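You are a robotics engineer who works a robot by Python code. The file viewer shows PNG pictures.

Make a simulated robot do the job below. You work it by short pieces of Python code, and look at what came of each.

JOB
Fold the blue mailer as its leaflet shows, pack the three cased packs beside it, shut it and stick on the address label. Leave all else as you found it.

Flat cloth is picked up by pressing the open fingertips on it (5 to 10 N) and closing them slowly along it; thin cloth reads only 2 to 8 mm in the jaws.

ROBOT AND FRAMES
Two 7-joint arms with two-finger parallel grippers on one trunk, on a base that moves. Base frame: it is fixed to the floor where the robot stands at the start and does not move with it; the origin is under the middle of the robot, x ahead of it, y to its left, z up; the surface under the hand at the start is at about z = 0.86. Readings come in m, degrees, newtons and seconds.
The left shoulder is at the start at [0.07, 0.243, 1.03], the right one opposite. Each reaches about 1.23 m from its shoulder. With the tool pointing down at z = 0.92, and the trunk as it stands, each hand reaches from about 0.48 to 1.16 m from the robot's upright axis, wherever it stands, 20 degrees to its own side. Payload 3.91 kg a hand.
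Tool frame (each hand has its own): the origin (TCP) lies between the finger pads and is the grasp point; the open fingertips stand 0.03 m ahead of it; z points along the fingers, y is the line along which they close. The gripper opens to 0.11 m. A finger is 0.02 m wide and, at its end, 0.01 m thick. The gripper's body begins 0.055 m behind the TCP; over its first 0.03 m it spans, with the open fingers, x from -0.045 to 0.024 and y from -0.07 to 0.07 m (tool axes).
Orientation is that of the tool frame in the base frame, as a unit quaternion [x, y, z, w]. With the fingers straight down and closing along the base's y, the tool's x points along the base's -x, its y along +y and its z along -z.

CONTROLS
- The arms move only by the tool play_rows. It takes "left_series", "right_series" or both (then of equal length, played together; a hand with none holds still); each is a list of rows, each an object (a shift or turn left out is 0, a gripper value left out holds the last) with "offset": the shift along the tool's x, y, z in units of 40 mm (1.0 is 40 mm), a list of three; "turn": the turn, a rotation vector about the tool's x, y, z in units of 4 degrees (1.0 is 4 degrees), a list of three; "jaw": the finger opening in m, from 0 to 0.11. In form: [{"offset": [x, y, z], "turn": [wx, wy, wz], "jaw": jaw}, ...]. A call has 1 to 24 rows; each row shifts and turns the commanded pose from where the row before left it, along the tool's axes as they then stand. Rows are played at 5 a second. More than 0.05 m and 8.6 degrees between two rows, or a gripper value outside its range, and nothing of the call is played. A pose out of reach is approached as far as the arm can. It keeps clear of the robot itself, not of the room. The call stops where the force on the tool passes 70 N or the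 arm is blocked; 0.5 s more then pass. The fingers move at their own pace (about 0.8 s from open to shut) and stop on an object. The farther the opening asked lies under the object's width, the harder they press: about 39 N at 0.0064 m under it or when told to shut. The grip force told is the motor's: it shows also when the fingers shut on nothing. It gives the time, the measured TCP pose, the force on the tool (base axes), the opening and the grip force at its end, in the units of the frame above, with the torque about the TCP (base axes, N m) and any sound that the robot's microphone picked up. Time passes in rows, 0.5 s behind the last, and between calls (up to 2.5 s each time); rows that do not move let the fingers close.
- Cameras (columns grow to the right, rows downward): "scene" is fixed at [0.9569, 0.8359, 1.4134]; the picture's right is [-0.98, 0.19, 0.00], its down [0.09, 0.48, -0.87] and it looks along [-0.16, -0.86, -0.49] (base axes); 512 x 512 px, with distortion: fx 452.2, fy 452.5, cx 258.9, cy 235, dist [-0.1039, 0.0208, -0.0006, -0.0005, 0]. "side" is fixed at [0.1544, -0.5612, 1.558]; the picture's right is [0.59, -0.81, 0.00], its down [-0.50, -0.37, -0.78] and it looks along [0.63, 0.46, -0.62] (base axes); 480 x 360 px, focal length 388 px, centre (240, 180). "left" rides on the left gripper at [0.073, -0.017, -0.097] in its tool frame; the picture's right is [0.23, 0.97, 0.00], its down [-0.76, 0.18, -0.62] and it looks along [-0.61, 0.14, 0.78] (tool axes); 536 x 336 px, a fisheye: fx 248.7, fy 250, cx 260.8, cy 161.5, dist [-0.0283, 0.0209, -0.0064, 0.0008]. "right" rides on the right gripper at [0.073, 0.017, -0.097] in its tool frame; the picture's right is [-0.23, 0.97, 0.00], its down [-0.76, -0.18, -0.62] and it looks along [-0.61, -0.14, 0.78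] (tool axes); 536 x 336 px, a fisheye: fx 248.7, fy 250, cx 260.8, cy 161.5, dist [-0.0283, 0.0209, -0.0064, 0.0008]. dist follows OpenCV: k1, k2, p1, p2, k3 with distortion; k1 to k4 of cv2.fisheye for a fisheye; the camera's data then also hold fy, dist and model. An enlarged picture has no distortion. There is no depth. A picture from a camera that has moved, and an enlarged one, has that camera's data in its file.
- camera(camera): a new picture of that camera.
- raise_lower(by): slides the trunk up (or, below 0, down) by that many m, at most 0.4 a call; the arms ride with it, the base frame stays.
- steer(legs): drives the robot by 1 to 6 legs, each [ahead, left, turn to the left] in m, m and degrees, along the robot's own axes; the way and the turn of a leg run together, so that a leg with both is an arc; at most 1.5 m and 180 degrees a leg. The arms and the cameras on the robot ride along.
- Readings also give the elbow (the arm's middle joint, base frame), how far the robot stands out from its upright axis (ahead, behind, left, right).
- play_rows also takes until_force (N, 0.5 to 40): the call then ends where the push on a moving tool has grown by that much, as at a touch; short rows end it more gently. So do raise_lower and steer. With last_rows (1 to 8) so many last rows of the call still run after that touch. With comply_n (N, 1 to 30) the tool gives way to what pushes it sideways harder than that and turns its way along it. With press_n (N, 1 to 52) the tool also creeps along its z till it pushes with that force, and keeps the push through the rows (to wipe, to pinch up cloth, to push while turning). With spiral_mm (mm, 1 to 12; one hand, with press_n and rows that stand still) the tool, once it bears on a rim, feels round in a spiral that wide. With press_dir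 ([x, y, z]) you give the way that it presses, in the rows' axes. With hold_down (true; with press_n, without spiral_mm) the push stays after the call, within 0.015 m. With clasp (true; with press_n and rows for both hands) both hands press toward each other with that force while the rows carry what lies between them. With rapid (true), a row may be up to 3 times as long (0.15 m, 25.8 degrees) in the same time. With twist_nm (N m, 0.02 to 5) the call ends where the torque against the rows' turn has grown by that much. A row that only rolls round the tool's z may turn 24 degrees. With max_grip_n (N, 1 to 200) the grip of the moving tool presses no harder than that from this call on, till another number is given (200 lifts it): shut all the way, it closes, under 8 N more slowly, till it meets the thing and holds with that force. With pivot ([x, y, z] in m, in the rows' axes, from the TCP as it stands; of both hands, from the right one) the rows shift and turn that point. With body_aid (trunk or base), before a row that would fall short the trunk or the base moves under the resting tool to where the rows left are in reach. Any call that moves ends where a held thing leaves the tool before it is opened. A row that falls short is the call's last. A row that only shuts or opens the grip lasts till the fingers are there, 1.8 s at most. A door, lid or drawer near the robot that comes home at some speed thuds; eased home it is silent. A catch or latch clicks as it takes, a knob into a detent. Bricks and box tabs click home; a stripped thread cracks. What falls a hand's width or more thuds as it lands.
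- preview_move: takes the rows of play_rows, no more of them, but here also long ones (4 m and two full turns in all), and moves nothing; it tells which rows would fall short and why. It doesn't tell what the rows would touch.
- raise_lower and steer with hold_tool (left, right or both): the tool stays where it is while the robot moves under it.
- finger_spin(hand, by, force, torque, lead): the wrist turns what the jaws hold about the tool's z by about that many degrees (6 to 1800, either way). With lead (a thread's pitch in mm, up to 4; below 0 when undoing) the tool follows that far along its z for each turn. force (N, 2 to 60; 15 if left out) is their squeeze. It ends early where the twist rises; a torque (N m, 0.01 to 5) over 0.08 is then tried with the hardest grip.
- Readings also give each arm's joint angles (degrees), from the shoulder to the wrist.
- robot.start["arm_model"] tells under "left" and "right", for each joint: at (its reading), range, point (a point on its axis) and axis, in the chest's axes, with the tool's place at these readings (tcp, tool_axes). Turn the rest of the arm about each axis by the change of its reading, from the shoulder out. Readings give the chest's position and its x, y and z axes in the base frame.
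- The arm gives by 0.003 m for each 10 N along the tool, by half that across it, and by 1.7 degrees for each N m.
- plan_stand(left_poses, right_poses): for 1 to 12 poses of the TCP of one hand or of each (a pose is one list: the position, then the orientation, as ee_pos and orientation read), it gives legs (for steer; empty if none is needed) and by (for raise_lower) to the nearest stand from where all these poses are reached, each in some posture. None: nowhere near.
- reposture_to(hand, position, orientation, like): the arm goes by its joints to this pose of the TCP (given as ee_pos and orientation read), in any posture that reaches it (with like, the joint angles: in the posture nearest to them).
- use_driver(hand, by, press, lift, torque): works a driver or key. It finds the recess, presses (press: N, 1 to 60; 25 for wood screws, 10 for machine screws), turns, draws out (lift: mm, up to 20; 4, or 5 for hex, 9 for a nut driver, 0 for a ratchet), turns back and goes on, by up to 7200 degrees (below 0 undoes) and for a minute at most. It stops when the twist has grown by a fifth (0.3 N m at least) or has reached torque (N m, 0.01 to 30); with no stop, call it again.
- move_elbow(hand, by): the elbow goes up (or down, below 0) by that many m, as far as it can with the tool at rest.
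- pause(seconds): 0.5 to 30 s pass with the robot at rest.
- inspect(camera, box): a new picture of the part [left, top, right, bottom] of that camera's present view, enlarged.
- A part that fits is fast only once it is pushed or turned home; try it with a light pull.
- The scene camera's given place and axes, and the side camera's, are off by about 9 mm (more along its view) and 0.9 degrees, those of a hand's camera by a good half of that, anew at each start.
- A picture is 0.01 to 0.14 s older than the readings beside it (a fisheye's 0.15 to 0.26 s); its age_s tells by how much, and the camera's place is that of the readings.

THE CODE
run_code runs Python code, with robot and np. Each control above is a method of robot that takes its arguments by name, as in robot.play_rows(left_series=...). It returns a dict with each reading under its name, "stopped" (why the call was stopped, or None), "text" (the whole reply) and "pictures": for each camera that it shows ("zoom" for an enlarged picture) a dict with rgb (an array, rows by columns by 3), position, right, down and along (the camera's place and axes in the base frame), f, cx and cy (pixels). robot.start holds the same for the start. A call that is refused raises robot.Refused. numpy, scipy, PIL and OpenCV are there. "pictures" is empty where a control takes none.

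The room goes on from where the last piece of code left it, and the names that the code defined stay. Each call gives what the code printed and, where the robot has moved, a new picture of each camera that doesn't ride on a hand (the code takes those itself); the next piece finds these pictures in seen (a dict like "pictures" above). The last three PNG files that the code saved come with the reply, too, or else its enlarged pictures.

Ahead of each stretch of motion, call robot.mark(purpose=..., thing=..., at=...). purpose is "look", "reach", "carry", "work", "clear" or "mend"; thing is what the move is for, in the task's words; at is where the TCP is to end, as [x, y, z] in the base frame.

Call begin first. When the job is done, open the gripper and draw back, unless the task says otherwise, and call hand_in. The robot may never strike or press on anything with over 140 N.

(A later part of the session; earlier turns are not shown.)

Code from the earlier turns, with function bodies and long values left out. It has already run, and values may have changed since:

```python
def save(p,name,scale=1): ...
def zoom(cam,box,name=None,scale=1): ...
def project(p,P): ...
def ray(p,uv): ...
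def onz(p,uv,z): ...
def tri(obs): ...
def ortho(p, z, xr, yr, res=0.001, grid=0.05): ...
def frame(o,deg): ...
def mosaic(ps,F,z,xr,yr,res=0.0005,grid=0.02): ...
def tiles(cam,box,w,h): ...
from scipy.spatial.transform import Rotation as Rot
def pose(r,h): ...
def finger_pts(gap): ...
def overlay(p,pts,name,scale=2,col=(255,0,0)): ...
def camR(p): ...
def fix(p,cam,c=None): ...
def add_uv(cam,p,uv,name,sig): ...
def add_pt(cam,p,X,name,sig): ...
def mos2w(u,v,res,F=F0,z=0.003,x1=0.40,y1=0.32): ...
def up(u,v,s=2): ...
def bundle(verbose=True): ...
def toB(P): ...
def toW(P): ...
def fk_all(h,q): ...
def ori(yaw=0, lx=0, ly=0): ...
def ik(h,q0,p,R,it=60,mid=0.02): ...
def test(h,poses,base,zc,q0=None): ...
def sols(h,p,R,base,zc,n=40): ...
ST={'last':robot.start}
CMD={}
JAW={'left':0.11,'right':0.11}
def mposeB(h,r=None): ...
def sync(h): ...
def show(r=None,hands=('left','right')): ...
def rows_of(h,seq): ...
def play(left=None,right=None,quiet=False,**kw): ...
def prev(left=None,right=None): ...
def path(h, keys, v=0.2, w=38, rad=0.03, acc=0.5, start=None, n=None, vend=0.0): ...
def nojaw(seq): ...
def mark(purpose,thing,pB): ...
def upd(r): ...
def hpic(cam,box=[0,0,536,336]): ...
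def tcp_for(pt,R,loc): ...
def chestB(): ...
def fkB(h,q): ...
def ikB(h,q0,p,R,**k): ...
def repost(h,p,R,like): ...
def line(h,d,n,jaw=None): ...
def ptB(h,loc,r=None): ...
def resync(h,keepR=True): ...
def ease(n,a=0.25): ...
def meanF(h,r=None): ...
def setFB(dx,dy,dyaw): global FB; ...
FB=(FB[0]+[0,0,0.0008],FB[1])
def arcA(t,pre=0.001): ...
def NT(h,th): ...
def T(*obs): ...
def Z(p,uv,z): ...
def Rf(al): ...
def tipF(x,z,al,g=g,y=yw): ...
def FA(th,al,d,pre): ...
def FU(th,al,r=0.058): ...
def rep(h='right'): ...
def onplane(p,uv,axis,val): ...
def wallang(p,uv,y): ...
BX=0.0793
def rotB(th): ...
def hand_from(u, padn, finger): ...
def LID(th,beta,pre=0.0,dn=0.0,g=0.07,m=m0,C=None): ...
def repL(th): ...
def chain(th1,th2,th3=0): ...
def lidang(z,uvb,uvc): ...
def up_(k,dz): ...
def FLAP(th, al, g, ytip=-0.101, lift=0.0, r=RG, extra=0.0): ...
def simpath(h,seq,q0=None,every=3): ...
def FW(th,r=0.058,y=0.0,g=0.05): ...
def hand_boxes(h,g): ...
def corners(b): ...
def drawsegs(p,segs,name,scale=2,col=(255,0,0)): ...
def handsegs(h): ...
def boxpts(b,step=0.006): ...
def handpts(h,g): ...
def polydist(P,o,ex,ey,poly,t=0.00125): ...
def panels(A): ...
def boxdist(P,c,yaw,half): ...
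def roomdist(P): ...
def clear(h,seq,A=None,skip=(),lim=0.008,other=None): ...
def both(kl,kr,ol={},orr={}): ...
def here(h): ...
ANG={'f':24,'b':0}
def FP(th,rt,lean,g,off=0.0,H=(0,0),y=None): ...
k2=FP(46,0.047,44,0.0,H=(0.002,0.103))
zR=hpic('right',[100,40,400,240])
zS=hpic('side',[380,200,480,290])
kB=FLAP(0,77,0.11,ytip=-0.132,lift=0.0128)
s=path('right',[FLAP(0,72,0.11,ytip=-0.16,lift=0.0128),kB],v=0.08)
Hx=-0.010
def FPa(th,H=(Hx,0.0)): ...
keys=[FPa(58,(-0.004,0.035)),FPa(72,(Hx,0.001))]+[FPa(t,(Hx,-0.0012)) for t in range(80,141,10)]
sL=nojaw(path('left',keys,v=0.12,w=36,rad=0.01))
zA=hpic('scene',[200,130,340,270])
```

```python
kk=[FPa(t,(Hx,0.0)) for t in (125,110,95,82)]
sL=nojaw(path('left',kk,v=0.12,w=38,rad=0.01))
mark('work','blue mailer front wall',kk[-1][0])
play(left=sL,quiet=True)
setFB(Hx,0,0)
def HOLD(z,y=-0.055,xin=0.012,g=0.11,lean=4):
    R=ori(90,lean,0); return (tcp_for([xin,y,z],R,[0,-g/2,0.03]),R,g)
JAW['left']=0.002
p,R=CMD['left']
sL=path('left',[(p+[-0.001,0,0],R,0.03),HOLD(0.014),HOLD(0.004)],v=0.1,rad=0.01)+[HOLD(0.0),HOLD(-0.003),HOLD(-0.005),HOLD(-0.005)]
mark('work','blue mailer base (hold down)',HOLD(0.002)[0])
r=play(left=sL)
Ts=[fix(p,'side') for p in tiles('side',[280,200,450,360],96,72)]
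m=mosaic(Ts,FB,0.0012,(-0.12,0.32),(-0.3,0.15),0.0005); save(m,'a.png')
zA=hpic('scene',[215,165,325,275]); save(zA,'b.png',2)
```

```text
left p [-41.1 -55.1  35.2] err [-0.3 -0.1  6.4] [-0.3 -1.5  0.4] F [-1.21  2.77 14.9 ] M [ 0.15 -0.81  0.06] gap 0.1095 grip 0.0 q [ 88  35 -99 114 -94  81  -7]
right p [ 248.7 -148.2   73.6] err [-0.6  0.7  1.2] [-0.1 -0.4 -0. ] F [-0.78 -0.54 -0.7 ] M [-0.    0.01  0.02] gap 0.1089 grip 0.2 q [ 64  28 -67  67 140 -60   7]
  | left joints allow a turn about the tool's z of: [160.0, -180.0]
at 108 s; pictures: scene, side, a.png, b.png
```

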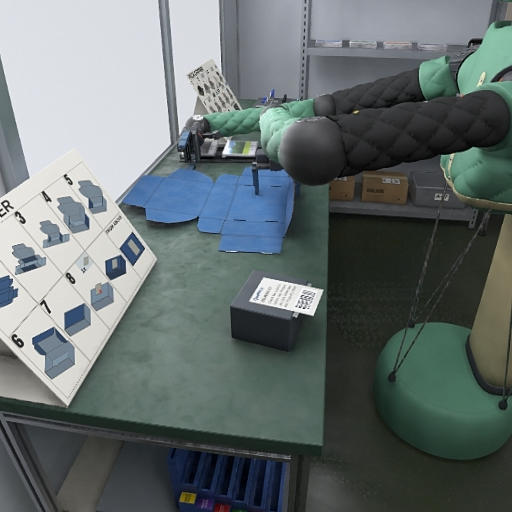

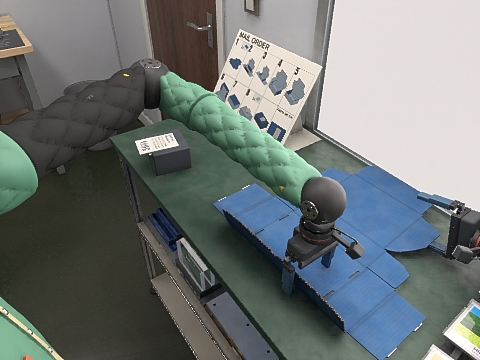

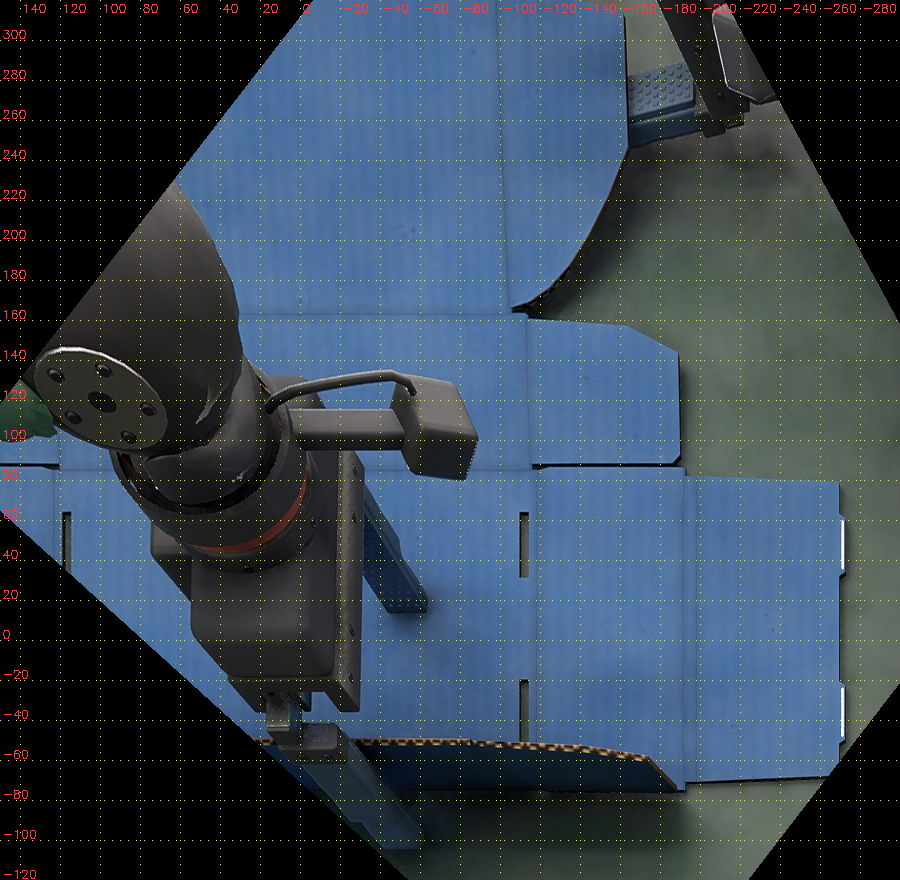

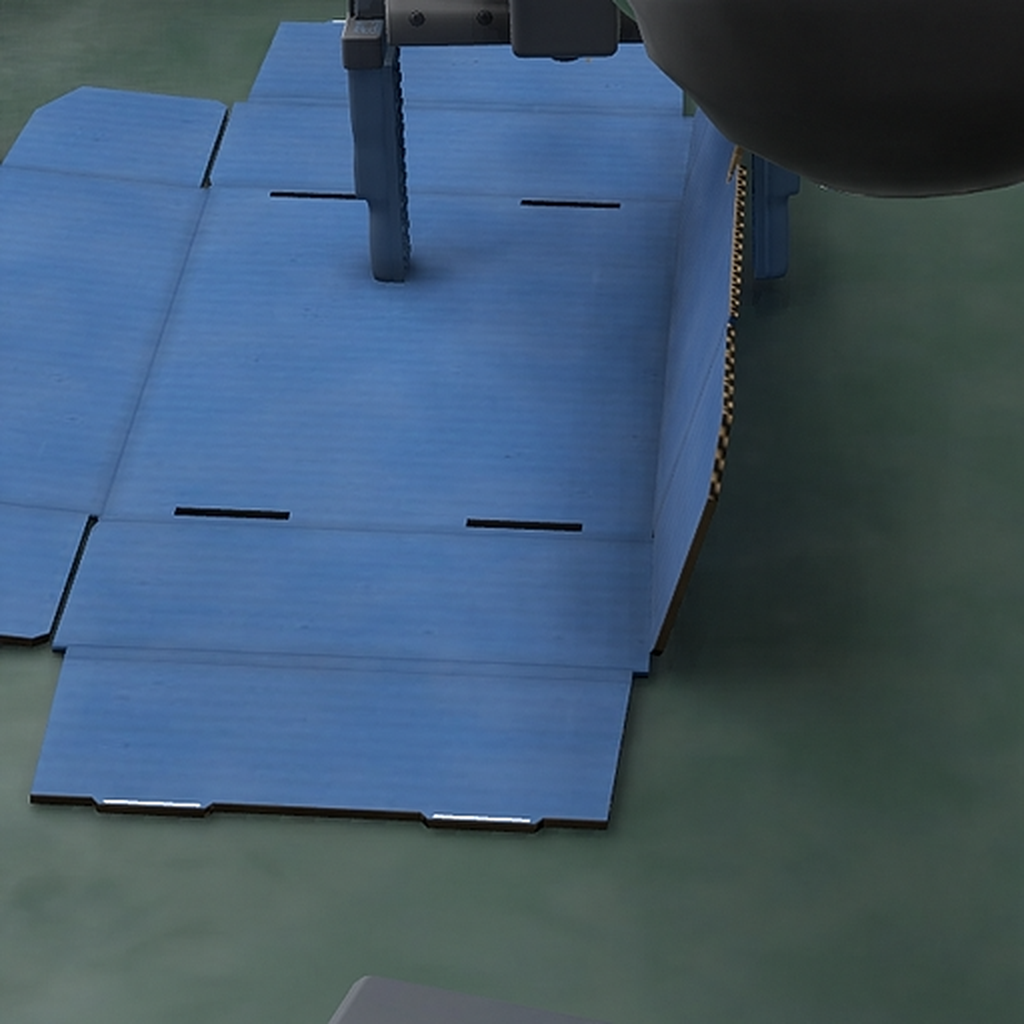

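```python
SL={'LF':(42,114.4),'LN':(-42,114.4),'RF':(42,-114.4),'RN':(-42,-114.4)}
def fitbase(z,picks,apply=True,zz=1.2):
    A=np.array([SL[k] if isinstance(k,str) else k for k in picks],float); B=np.array([Z(z,uv,zz)[:2] for uv in picks.values()])
    a=A-A.mean(0); b=B-B.mean(0); th=np.arctan2((a[:,0]*b[:,1]-a[:,1]*b[:,0]).sum(),(a*b).sum())
    R=np.array([[np.cos(th),-np.sin(th)],[np.sin(th),np.cos(th)]]); t=B.mean(0)-R@A.mean(0)
    print('shift',np.round(t,1),round(np.degrees(th),2),'res',np.round(np.abs(A@R.T+t-B).max(),1))
    if apply: setFB(t[0]/1000,t[1]/1000,np.degrees(th))
fitbase(zA,{'LF':(232,513),'LN':(524,524),'RN':(570,204)})
print(wallang(zA,(734,320),0.118)); ANG['f']=75
RG=0.1635
def CH(t1,t2,al,g,ytip,lift=0.0,dz=0.0):
    h=np.array([BX,0,0.0003+dz]); Q=rotB(t1+t2); R=Q@ori(0,0,-al)
    c=h+rotB(t1)@np.array([0.0735,0,0])+Q@np.array([RG-0.0735,ytip,-0.0012+lift])
    return (tcp_for(c,R,[0,-g/2,0.03]),R,g)
keys=[CH(10,4,80,0.11,-0.127,0.002),CH(22,5,85,0.10,-0.114),CH(34,5,89,0.07,-0.102),CH(46,5,90,0.03,-0.101),CH(56,5,90,0.0024,-0.101)]+[CH(t,5,90,0.0024,-0.101) for t in (66,76,86,94)]
sR=path('right',keys,v=0.12,w=30,rad=0.02)
sR=[(a,b,(0.0 if j<0.004 else j)) for a,b,j in sR]
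print(len(sR)); clear('right',sR,other=here('left'),lim=0.015); prev(right=sR)
```

```text
shift [6.1 2.7] -0.04 res 0.9
(array([-99.3, 118. ,  69.5]), np.float64(73.75107291863165), np.float64(0.07134728165223628))
20
clear right {'table/brk': (np.float64(13.6), 0), 'table/fing': (np.float64(5.0), 0), 'table/tip': (np.float64(4.4), 0)}
preview: every row is in reach
at 108 s; pictures: scene, side
```

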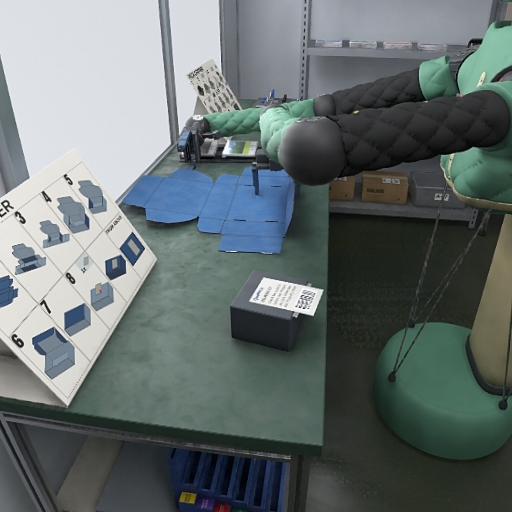

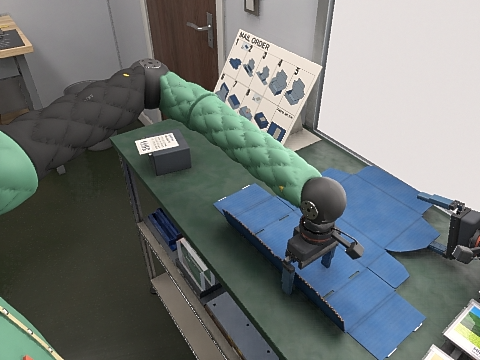

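```python
sR=path('right',keys[:5],v=0.12,w=30,rad=0.02); sR=[(a,b,(0.0 if j<0.006 else j)) for a,b,j in sR]
mark('work','blue mailer back wall and lid',keys[-1][0])
r=play(right=sR+[sR[-1]]*2); print(toB(r['right_elbow']))
zA=hpic('scene',[130,90,310,270]); save(zA,'a.png',2); save(zoom('side',[290,130,480,330]),'b.png',2)
```

```text
STOPPED: stopped in row 9 (right hand): the arm was blocked (forearm on something outside); the commanded pose is now the measured one
left p [-48.6 -56.4  36.4] err [-1.8  1.4  7.6] [ 0.3 -2.2  0.4] F [0.16 0.88 4.5 ] M [ 0.   -0.26  0.03] gap 0.1098 grip 0.0 q [ 88  35 -99 115 -95  81  -6]
right p [ 194.9 -135.8  123.2] err [ 30.9  -4.8 -16.8] [-2.5 25.9 -2.3] F [ 0.44 -1.54 -1.3 ] M [ 0.   -0.01 -0.01] gap 0.0521 grip 1.2 q [ 58  31 -58  79 141 -54 -24]
  | right joints allow a turn about the tool's z of: [210.0, -160.0] / the right forearm leant on something, up to 20 N / stops so far: 1 / stopped in row 9 (right hand): the arm was blocked (forearm on something outside); the commanded pose is now the measured one
[-0.24748215 -0.58199732  0.0973    ]
at 111 s; pictures: scene, side, a.png, b.png
```

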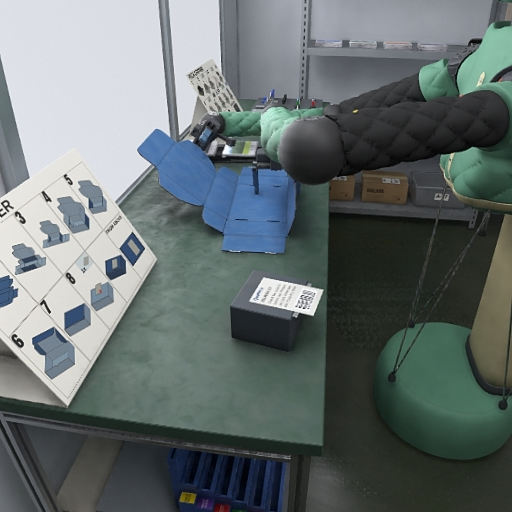

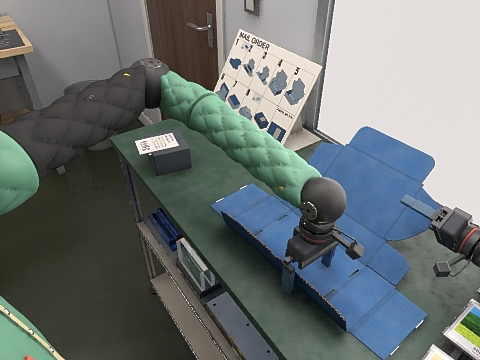

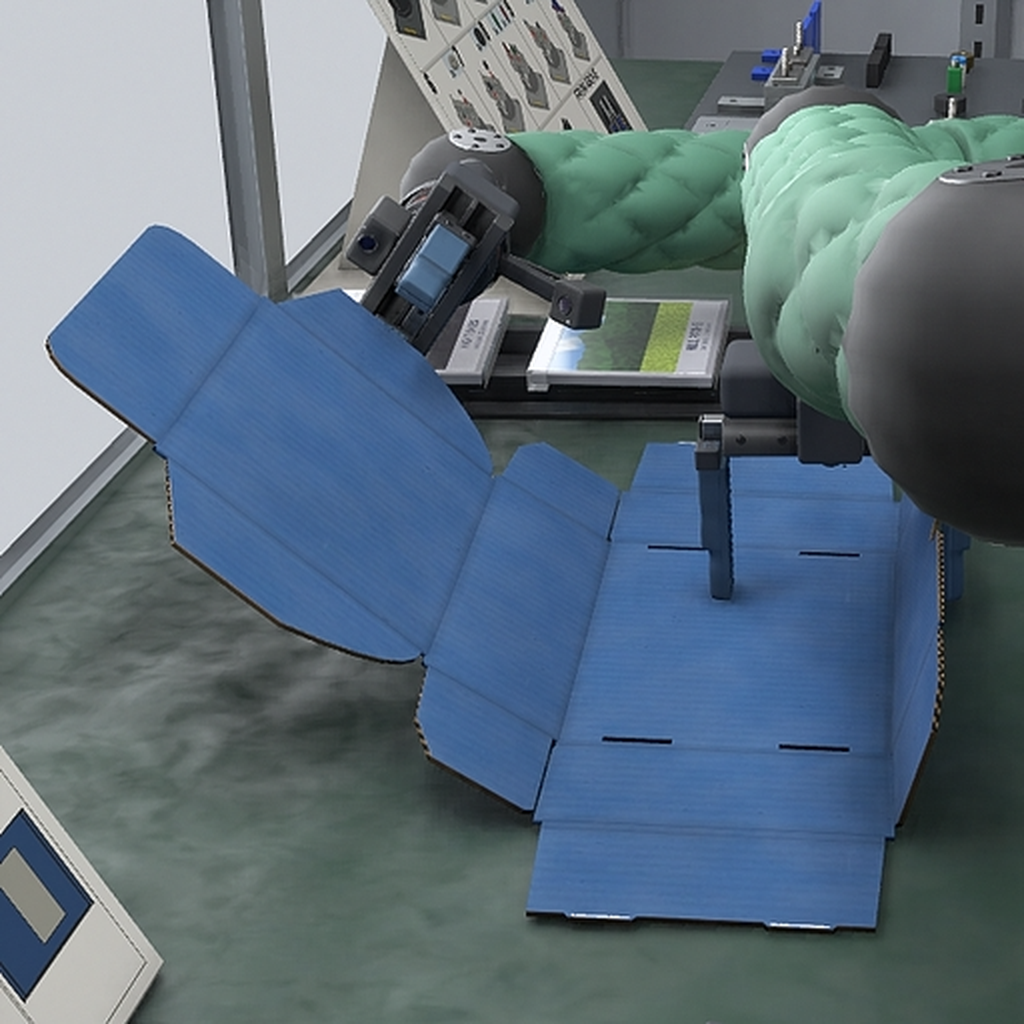

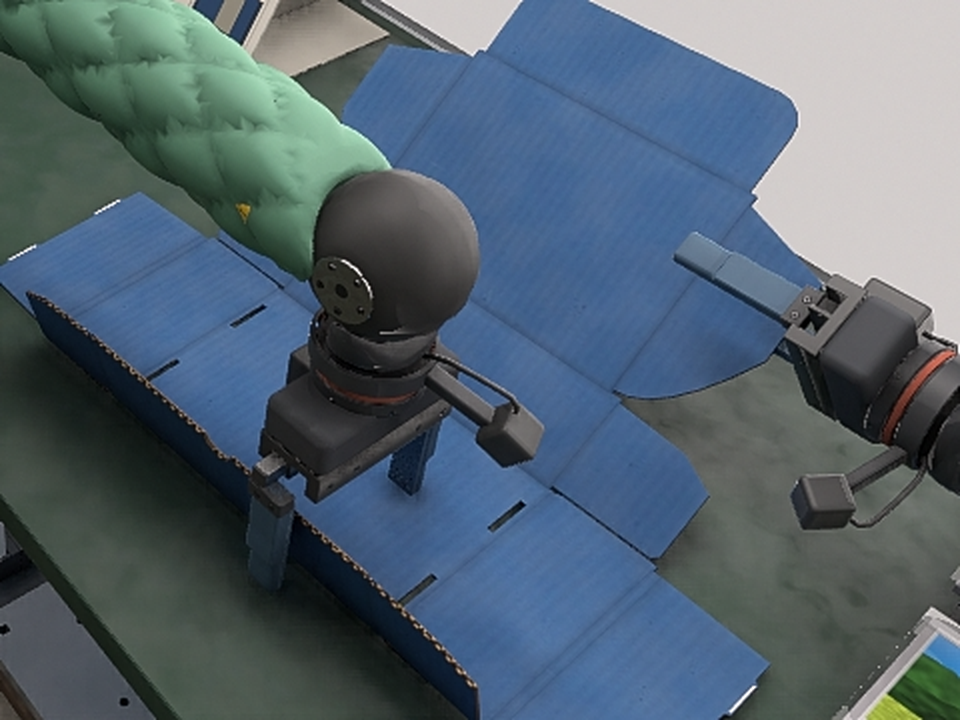

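```python
sync('left'); sync('right'); JAW['right']=ST['last']['right_finger_gap']
mark('mend','right elbow clear of the table',CMD['right'][0])
p,R=CMD['left']; Rn=ori(90,4,0)
play(left=[(p+[0,0,-0.003],Rn,None),(p+[0,0,-0.0055],Rn,None)],quiet=True)
r=upd(robot.move_elbow(hand='right',by=0.32)); show(r); print(toB(r['right_elbow']))
zP=hpic('scene',[175,125,305,175]); save(zP,'a.png',2)
save(zoom('side',[400,270,480,360]),'b.png',2)
```

```text
left p [-47.7 -57.5  35.2] err [ 1.  -1.2  4.3] [ 0.  -1.1  0.1] F [-2.19  2.91 15.4 ] M [ 0.1  -0.83  0.15] gap 0.1096 grip 0.0 q [ 88  35 -99 114 -94  82  -7]
right p [ 194.5 -133.7  123. ] err [-0.4  2.1 -0.2] [ 0.1  0.1 -0.2] F [ 2.5  -0.01 -0.3 ] M [-0.02 -0.06 -0.03] gap 0.0521 grip 0.6 q [ 70  35 -78  79 163 -49 -38]
  | right hand out of reach, approached as far as the arm can: row 1 / stops so far: 1
[-0.22742869 -0.61203428  0.182     ]
at 113 s; pictures: scene, side, a.png, b.png
```

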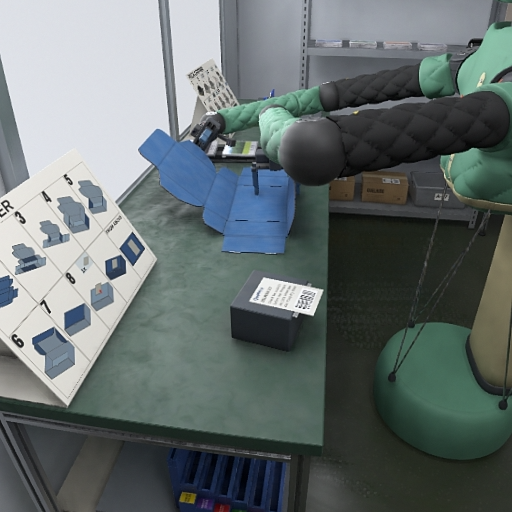

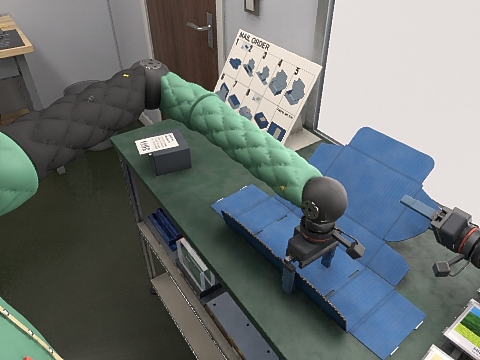

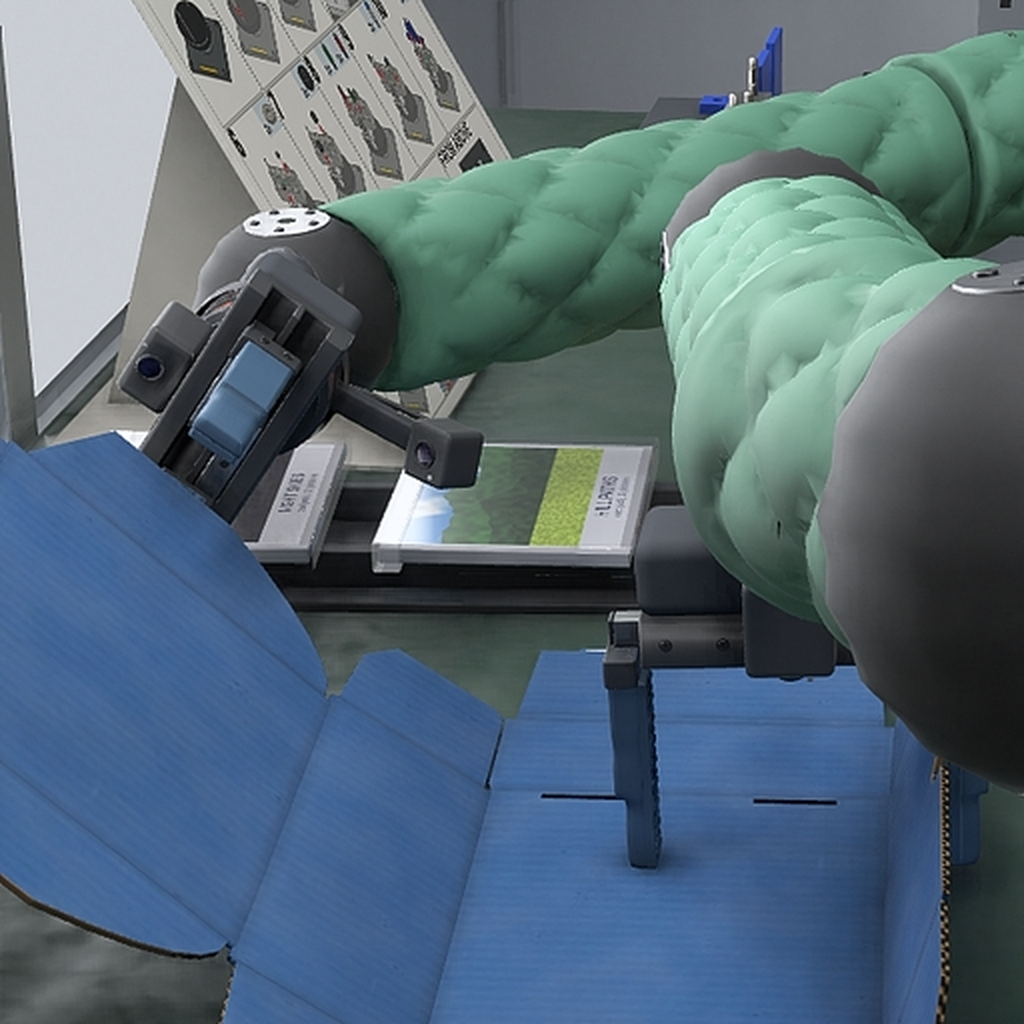

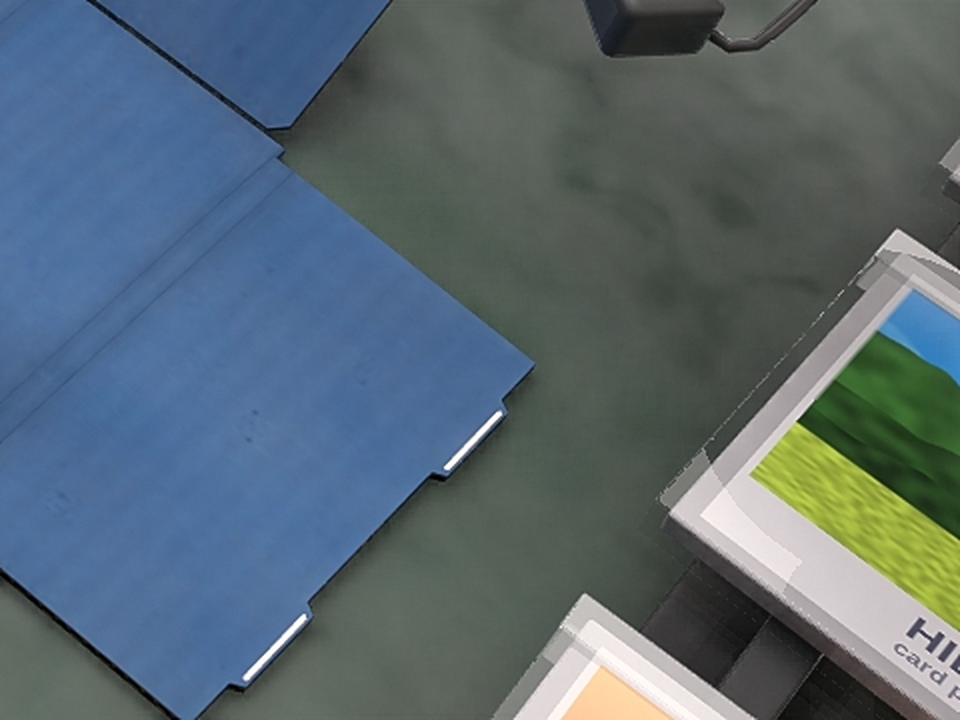

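```python
def ik_fix(h,q0,p,R,j,val,dzc=0.0):
    o,C=chestB(); o=o+[0,0,dzc]; pt=C.T@(np.array(p)-o); Rt=C.T@R; q=np.array(q0,float); q[j]=val; fr=[i for i in range(7) if i!=j]
    for k in range(60):
        pc,Rc,pts,ax=fk_all(h,q); e=np.r_[pt-pc,0.3*Rot.from_matrix(Rt@Rc.T).as_rotvec()]
        J=np.r_[np.cross(ax,pc-pts).T,0.3*ax.T][:,fr]; dq=J.T@np.linalg.solve(J@J.T+1e-5*np.eye(6),e); dq*=min(1,0.2/max(np.abs(dq).max(),1e-9)); q[fr]+=np.degrees(dq)
    return q,np.linalg.norm(e),pts@C.T+o
def CH(t1,t2,al,g,ytip,lift=0.0,dz=0.0,gam=0.0):
    h=np.array([BX,0,0.0003+dz]); Q=rotB(t1+t2); R=Q@Rot.from_euler('z',gam,degrees=True).as_matrix()@ori(0,0,-al)
    c=h+rotB(t1)@np.array([0.0735,0,0])+Q@np.array([RG-0.0735,ytip,-0.0012+lift])
    return (tcp_for(c,R,[0,-g/2,0.03]),R,g)
for dzc in (0,0.15):
  for gam in (0,25,35):
    out=[]; q=np.array(ST['last']['right_joint angles'])
    for t in (40,55,70,90,110,136):
        p,R,_=CH(t,6,90,0.002,-0.101,gam=gam); q,e,pts=ik_fix('right',q,p,R,4,138,dzc); out.append('%d: ez %.2f q6 %d q7 %d%s'%(t,pts[3][2],q[5],q[6],' !' if e>1e-3 else ''))
    print(dzc,gam,' | '.join(out))
print(np.round(CH(90,0,90,0,-0.1,gam=30)[1][:,2],2))
```

```text
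0 0 40: ez 0.06 q6 -60 q7 -36 | 55: ez 0.06 q6 -56 q7 -47 | 70: ez 0.07 q6 -52 q7 -60 | 90: ez 0.07 q6 -48 q7 -78 | 110: ez 0.06 q6 -43 q7 -98 | 136: ez 0.05 q6 -40 q7 -127
0 25 40: ez 0.17 q6 -78 q7 -36 | 55: ez 0.20 q6 -67 q7 -44 | 70: ez 0.24 q6 -55 q7 -54 | 90: ez 0.29 q6 -37 q7 -68 | 110: ez 0.33 q6 -19 q7 -85 | 136: ez 0.30 q6 0 q7 -116
0 35 40: ez 0.21 q6 -85 q7 -37 | 55: ez 0.25 q6 -72 q7 -44 | 70: ez 0.31 q6 -57 q7 -52 | 90: ez 0.39 q6 -35 q7 -63 | 110: ez 0.46 q6 -10 q7 -77 | 136: ez 0.46 q6 18 q7 -104
0.15 0 40: ez 0.16 q6 -65 q7 -48 | 55: ez 0.16 q6 -61 q7 -59 | 70: ez 0.15 q6 -57 q7 -72 | 90: ez 0.15 q6 -52 q7 -90 | 110: ez 0.14 q6 -48 q7 -111 | 136: ez 0.13 q6 -46 q7 -141
0.15 25 40: ez 0.26 q6 -78 q7 -47 | 55: ez 0.29 q6 -66 q7 -55 | 70: ez 0.32 q6 -53 q7 -65 | 90: ez 0.36 q6 -35 q7 -79 | 110: ez 0.38 q6 -18 q7 -98 | 136: ez 0.30 q6 -4 q7 -132
0.15 35 40: ez 0.30 q6 -84 q7 -49 | 55: ez 0.34 q6 -69 q7 -54 | 70: ez 0.39 q6 -53 q7 -62 | 90: ez 0.46 q6 -29 q7 -73 | 110: ez 0.50 q6 -6 q7 -89 | 136: ez 0.42 q6 15 q7 -122
[ 0.    0.87 -0.5 ]
at 113 s; pictures: none, as the robot has not moved
```

```python
mark('mend','right elbow clear of the table',CMD['right'][0])
r=upd(robot.raise_lower(by=0.15,hold_tool='both')); show(r); print(toB(r['right_elbow']),toB(r['left_elbow']),toB(r['chest position']))
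zA=hpic('scene',[130,110,310,290]); save(zA,'a.png',2)
```

```text
left p [-46.7 -56.7  35.9] err [ 1.9 -0.4  5. ] [ 0.  -1.3  0.1] F [-1.88  2.58 16.3 ] M [ 0.03 -0.92  0.11] gap 0.1096 grip 0.1 q [  79   33 -105  108 -104   74   -8]
right p [ 193.7 -136.3  121.8] err [-1.2 -0.5 -1.4] [ 0.1  0.2 -0.3] F [ 1.11 -1.35 -1.1 ] M [ 0.01 -0.05 -0.04] gap 0.0521 grip 0.9 q [ 61  30 -78  69 163 -53 -48]
  | stops so far: 1
[-0.2380795  -0.57451668  0.2583    ] [-0.14581309  0.41293964  0.3841    ] [-0.69317772 -0.06218895  0.4863    ]
at 116 s; pictures: scene, side, a.png
```

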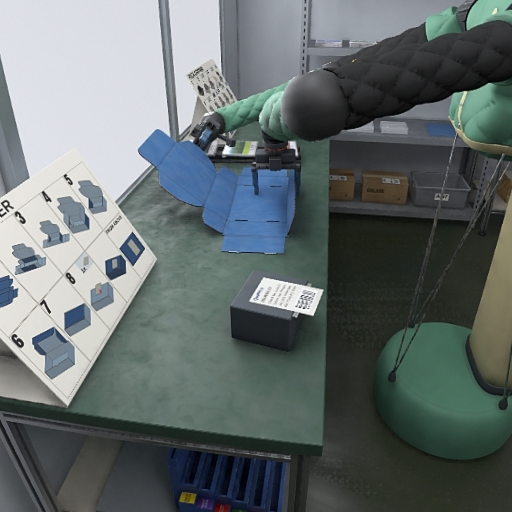

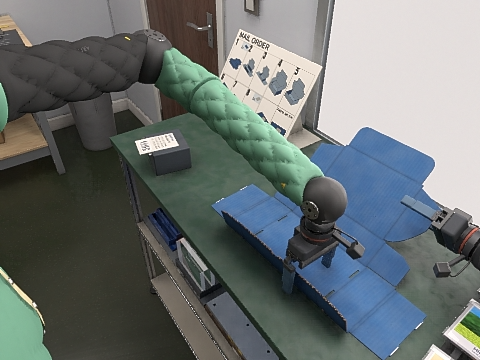

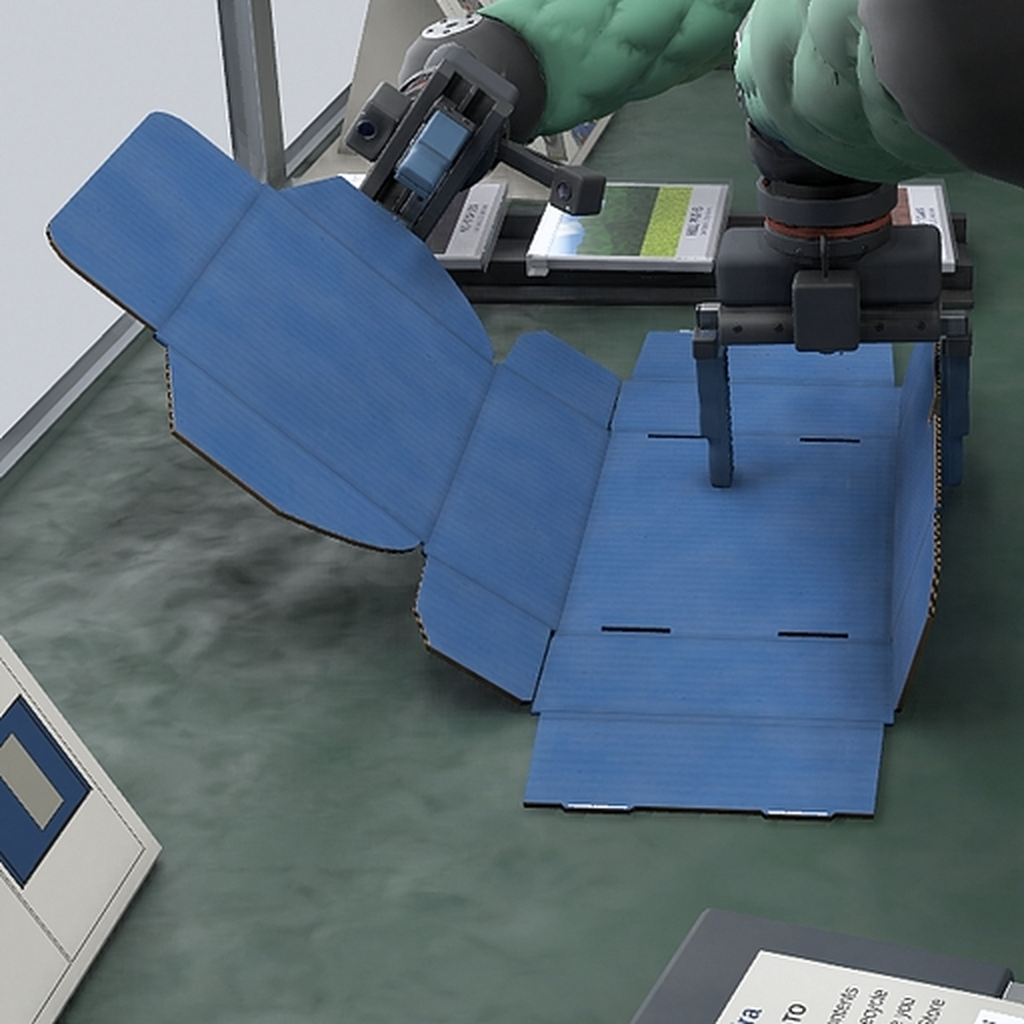

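```python
fitbase(zA,{'LF':(636,630),'LN':(813,635),'RN':(829,440)}); lidang(zA,(423,555),(156,340))
print(np.round(ptB('right',[0,-0.026,0.03])*1000,1))
GAM=21
keys=[CH(40,6,90,0.045,-0.101,gam=12),CH(48,6,90,0.022,-0.100,gam=GAM),CH(58,6,90,0.0024,-0.100,gam=GAM)]
sR=path('right',keys,v=0.10,w=26,rad=0.02); sR=[(a,b,(0.0 if j<0.006 else j)) for a,b,j in sR]
clear('right',sR[-1:],{'f':74,'b':58,'lid':6},lim=0.01); prev(right=sR)
```

```text
shift [-1.   0.1] 1.51 res 0.2
[140.2 118.   39.5] [256.8 110.  140.1] wall 32.2 lid 40.8
[ 207.6 -113.5   99. ]
clear right {'dustr/brk': (np.float64(-0.3), 0), 'dustr/fing': (np.float64(-1.2), 0), 'dustr/rail': (np.float64(6.5), 0), 'dustr/tip': (np.float64(-1.2), 0), 'lid/fing': (np.float64(9.4), 0), 'lid/tip': (np.float64(-1.2), 0)}
preview: every row is in reach
at 116 s; pictures: scene, side
```

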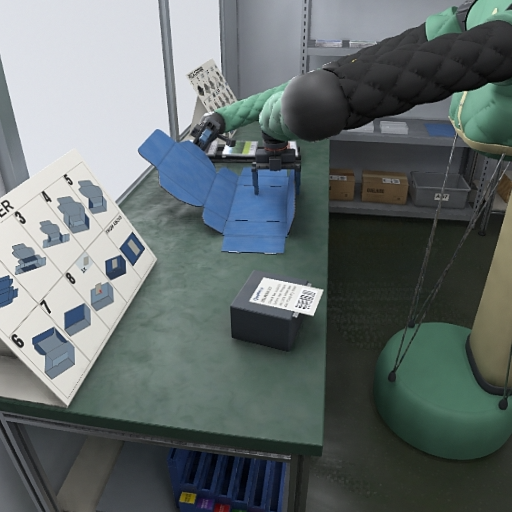

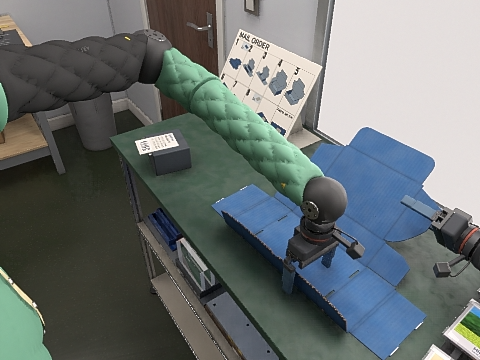

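```python
RG=0.160
keys=[CH(40,7,90,0.045,-0.103,gam=12),CH(48,7,90,0.022,-0.101,gam=GAM),CH(58,7,90,0.0024,-0.101,gam=GAM)]
sR=path('right',keys,v=0.10,w=26,rad=0.02); sR=[(a,b,(0.0 if j<0.006 else j)) for a,b,j in sR]
mark('work','blue mailer back wall and lid',keys[-1][0])
r=play(right=sR+[sR[-1]]*2); print(toB(r['right_elbow']))
save(zoom('side',[290,110,480,330]),'b.png',2)
```

```text
left p [-47.2 -55.5  35.9] err [ 1.9 -0.3  5. ] [-0.  -1.3 -0.1] F [-1.6  -0.21 15.4 ] M [ 0.01 -0.91  0.06] gap 0.1097 grip 0.0 q [  79   33 -105  108 -104   74   -8]
right p [ 157.9 -127.7  149.6] err [-1.5  1.4 -1.2] [-0.1 -0.  -0. ] F [-1.92  1.05 -5.1 ] M [ 0.05  0.03 -0.05] gap 0.0023 grip 38.9 q [ 60  30 -68  74 133 -65 -57]
  | right joints allow a turn about the tool's z of: [240.0, -120.0] / stops so far: 1
[-0.24982629 -0.56254432  0.2529    ]
at 119 s; pictures: scene, side, b.png
```

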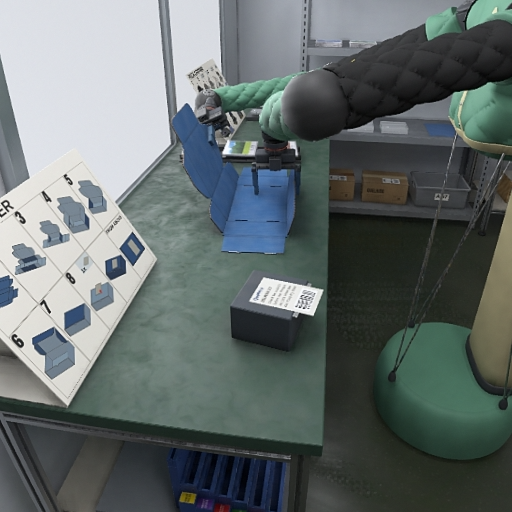

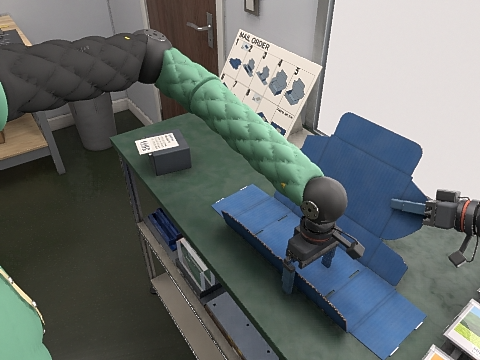

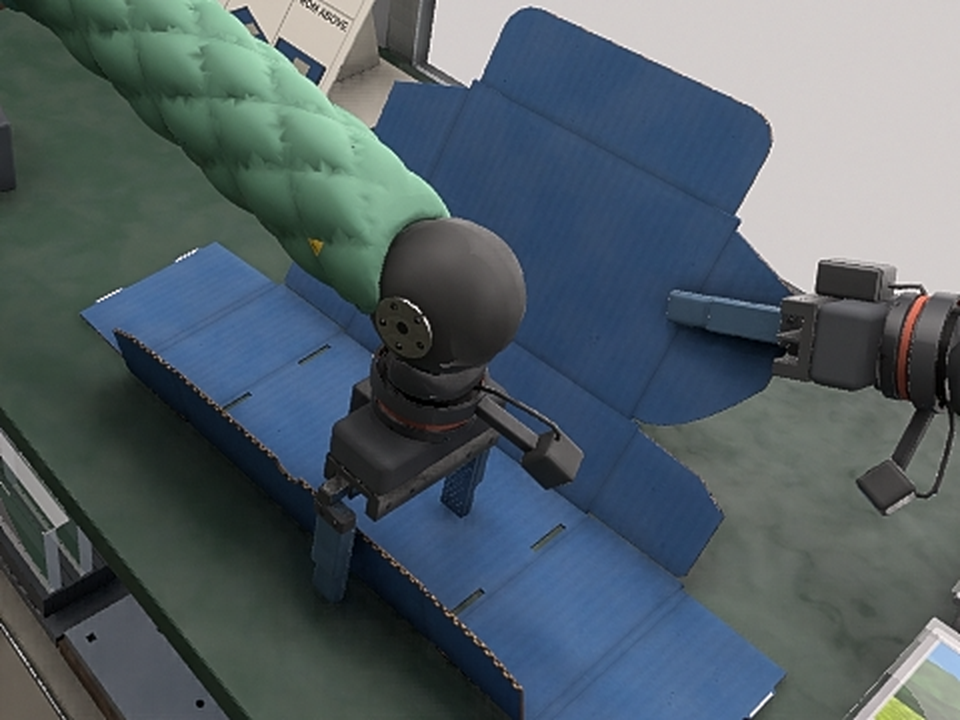

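```python
RG=0.158
def CHp(t1,t2,dz=0.0): return CH(t1,t2,90,0.0024,-0.101,dz=dz,gam=GAM)
s1=nojaw([CHp(58+34*e,7,-0.001*e) for e in ease(8)])
clear('left',here('left'),{'f':74,'b':92,'lid':7},lim=0.03,other=s1[-1:])
def STK(x,y,z,lx,ly,yaw=90):
    R=ori(yaw,lx,ly); return (tcp_for([x,y,z],R,[0,0,0.03]),R,0.0)
p,R=CMD['left']; JAW['left']=0.11
kW=STK(0.112,0.225,0.03,0,46)
sL=path('left',[(p+[-0.006,0,0.024],R,0.11),(np.array([-0.055,0.20,0.058]),ori(90,0,8),0.11),(np.array([-0.045,0.27,0.065]),ori(90,0,30),0.08),kW],v=[0.1,0.24,0.24,0.2],rad=[0.012,0.04,0.05])
n0=9; th=[92]*n0+list(92+43*ease(10))+[135]*2
s2=nojaw([CHp(t,7,-0.001) for t in th]); print(len(sL),len(s2))
sL+=[sL[-1]]*(len(s2)-len(sL))
clear('left',sL,[{'f':74,'b':t,'lid':7} for t in th],lim=0.012,other=s2)
clear('right',s2,{'f':74,'b':0},lim=0.02)
prev(right=s1+s2,left=here('left')*8+sL)
```

```text
clear left {'base/fing': (np.float64(19.5), 0), 'base/tip': (np.float64(-1.2), 0), 'f/brk': (np.float64(6.9), 0), 'f/fing': (np.float64(0.7), 0), 'f/rail': (np.float64(20.7), 0), 'f/tip': (np.float64(14.4), 0), 'table/fing': (np.float64(21.5), 0), 'table/tip': (np.float64(-3.1), 0)}
16 21
clear left {'base/tip': (np.float64(-1.2), 0), 'earfl/fing': (np.float64(9.7), 5), 'earfl/tip': (np.float64(11.8), 7), 'f/brk': (np.float64(10.7), 0), 'f/fing': (np.float64(2.0), 0), 'table/tip': (np.float64(0.6), 0)}
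clear right {'earfr/rail': (np.float64(10.7), 18)}
preview: every row is in reach
at 119 s; pictures: scene, side
```

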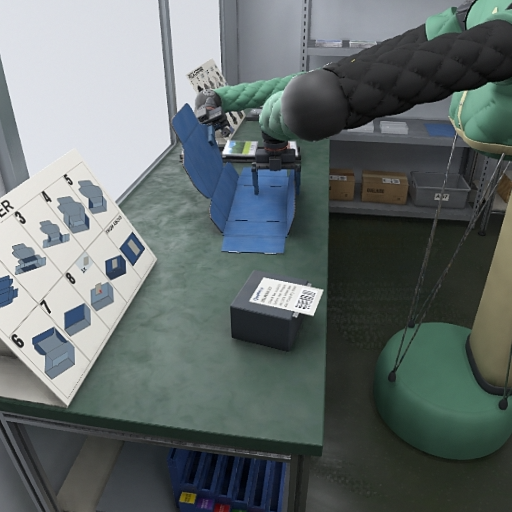

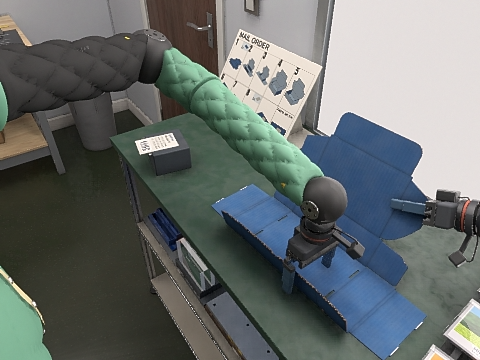

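```python
mark('work','blue mailer back wall and lid',s1[-1][0])
r=play(right=s1); print(toB(r['right_elbow']))
if not r['stopped'] and toB(r['right_elbow'])[2]>0.2:
    mark('work','blue mailer back wall and lid',s2[-1][0])
    r=play(left=sL,right=s2); print(toB(r['right_elbow']),toB(r['left_elbow']),meanF('right'))
zA=hpic('scene',[190,130,330,270]); save(zA,'a.png',2); save(zoom('side',[200,140,480,350]),'b.png',2)
```

```text
left p [-47.1 -55.7  35.9] err [ 2.  -0.5  5. ] [-0.1 -1.4  0.1] F [ 0.07  0.12 14.9 ] M [ 0.04 -0.93 -0.04] gap 0.1102 grip 0.0 q [  79   33 -105  108 -104   74   -8]
right p [  61.9 -128.4  168.8] err [0.1 0.6 2. ] [-0.2  0.1 -0.3] F [1.24 2.39 3.6 ] M [-0.7  -0.01 -0.19] gap 0.0023 grip 39.2 q [ 54  40 -66  98 120 -45 -74]
  | right joints allow a turn about the tool's z of: [270.0, -100.0] / stops so far: 1
[-0.32705845 -0.64539511  0.2406    ]
left p [113.7 247.4  47.2] err [ 1.7  0.9 -3.6] [-0.2  0.6  0.2] F [-0.73  0.43 -0.2 ] M [0.02 0.01 0.02] gap 0.0001 grip 30.4 q [ 67  60 -90  87 -52  52 -82]
right p [ -48.1 -127.9  111.3] err [-0.4  1.1  1.4] [ 0.1 -0.3 -0.2] F [-1.4  -0.98  3.8 ] M [-0.04 -0.2  -0.1 ] gap 0.0023 grip 39.0 q [  34   46  -58  113  108  -26 -113]
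  | left joints allow a turn about the tool's z of: [90.0, -280.0] / right joints allow a turn about the tool's z of: [330.0, -60.0] / stops so far: 1
[-0.44975786 -0.67058545  0.1667    ] [-0.29749219  0.61589037  0.3678    ] [-0.2731182  -0.74189383  4.09      ]
at 125 s; pictures: scene, side, a.png, b.png
```

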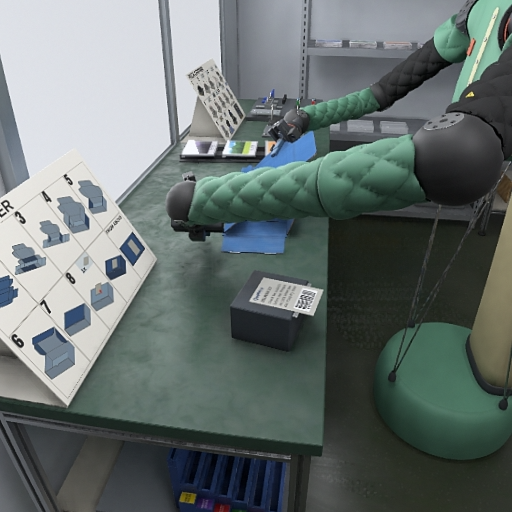

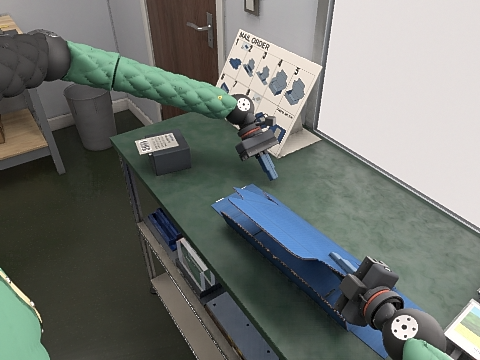

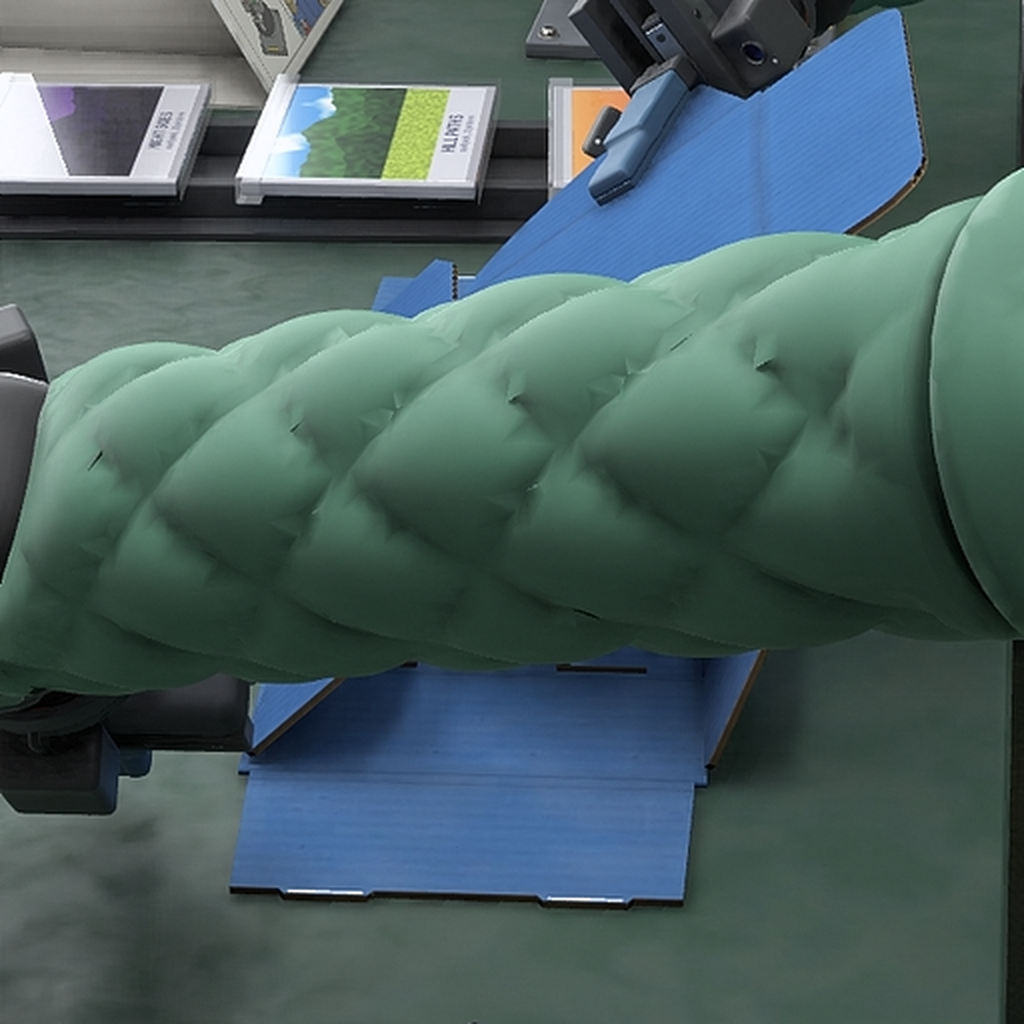

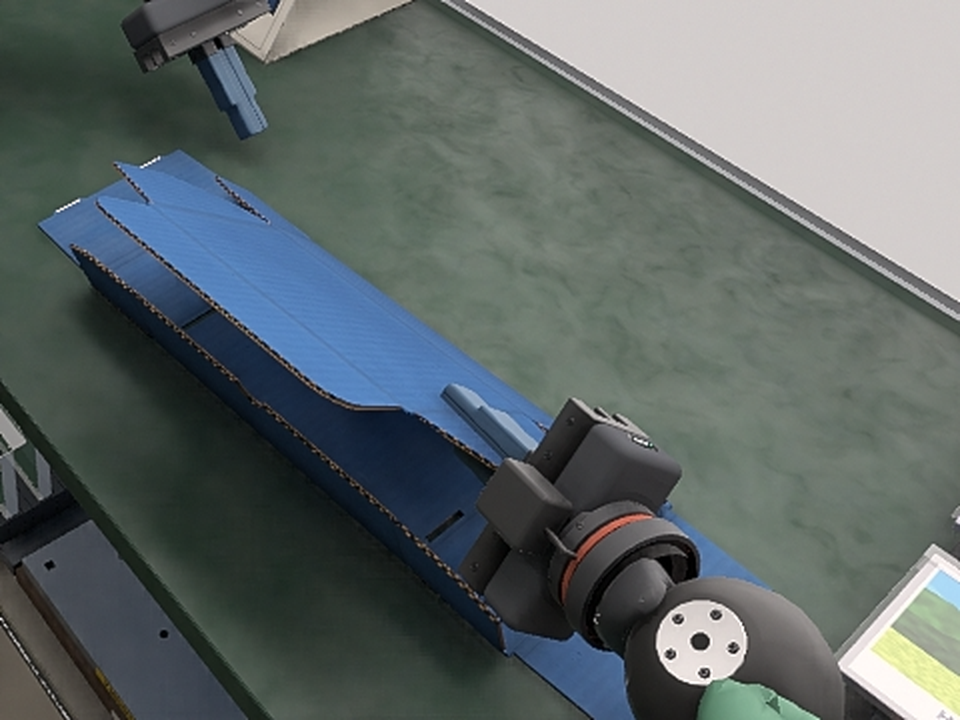

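```python
s=nojaw([CHp(135-47*e,7-4.5*e,-0.001-0.0005*e) for e in ease(10)])
mark('work','blue mailer back wall and lid',s[-1][0])
r=play(right=s+[s[-1]]); print(toB(r['right_elbow']))
zS=hpic('side',[200,90,440,330]); save(zS,'a.png',2)
zL=hpic('left',[60,20,460,260]); save(zL,'b.png',2)
zA=hpic('scene',[205,190,305,290]); save(zA,'c.png',2)
```

```text
left p [113.8 247.2  47.4] err [ 1.8  0.7 -3.4] [-0.2  0.6  0.2] F [ 0.07  0.53 -0.2 ] M [-0.02 -0.01  0.01] gap 0.0001 grip 30.5 q [ 67  60 -90  87 -52  51 -81]
right p [  82.4 -127.1  170.6] err [1.4 1.9 3.1] [ 0.1  0.1 -0.3] F [0.41 0.83 9.6 ] M [ 0.13 -0.07  0.04] gap 0.0023 grip 38.9 q [ 55  38 -66  94 124 -50 -69]
  | right joints allow a turn about the tool's z of: [260.0, -110.0] / stops so far: 1
[-0.30802494 -0.62911704  0.2448    ]
at 128 s; pictures: scene, side, a.png, b.png, c.png
```

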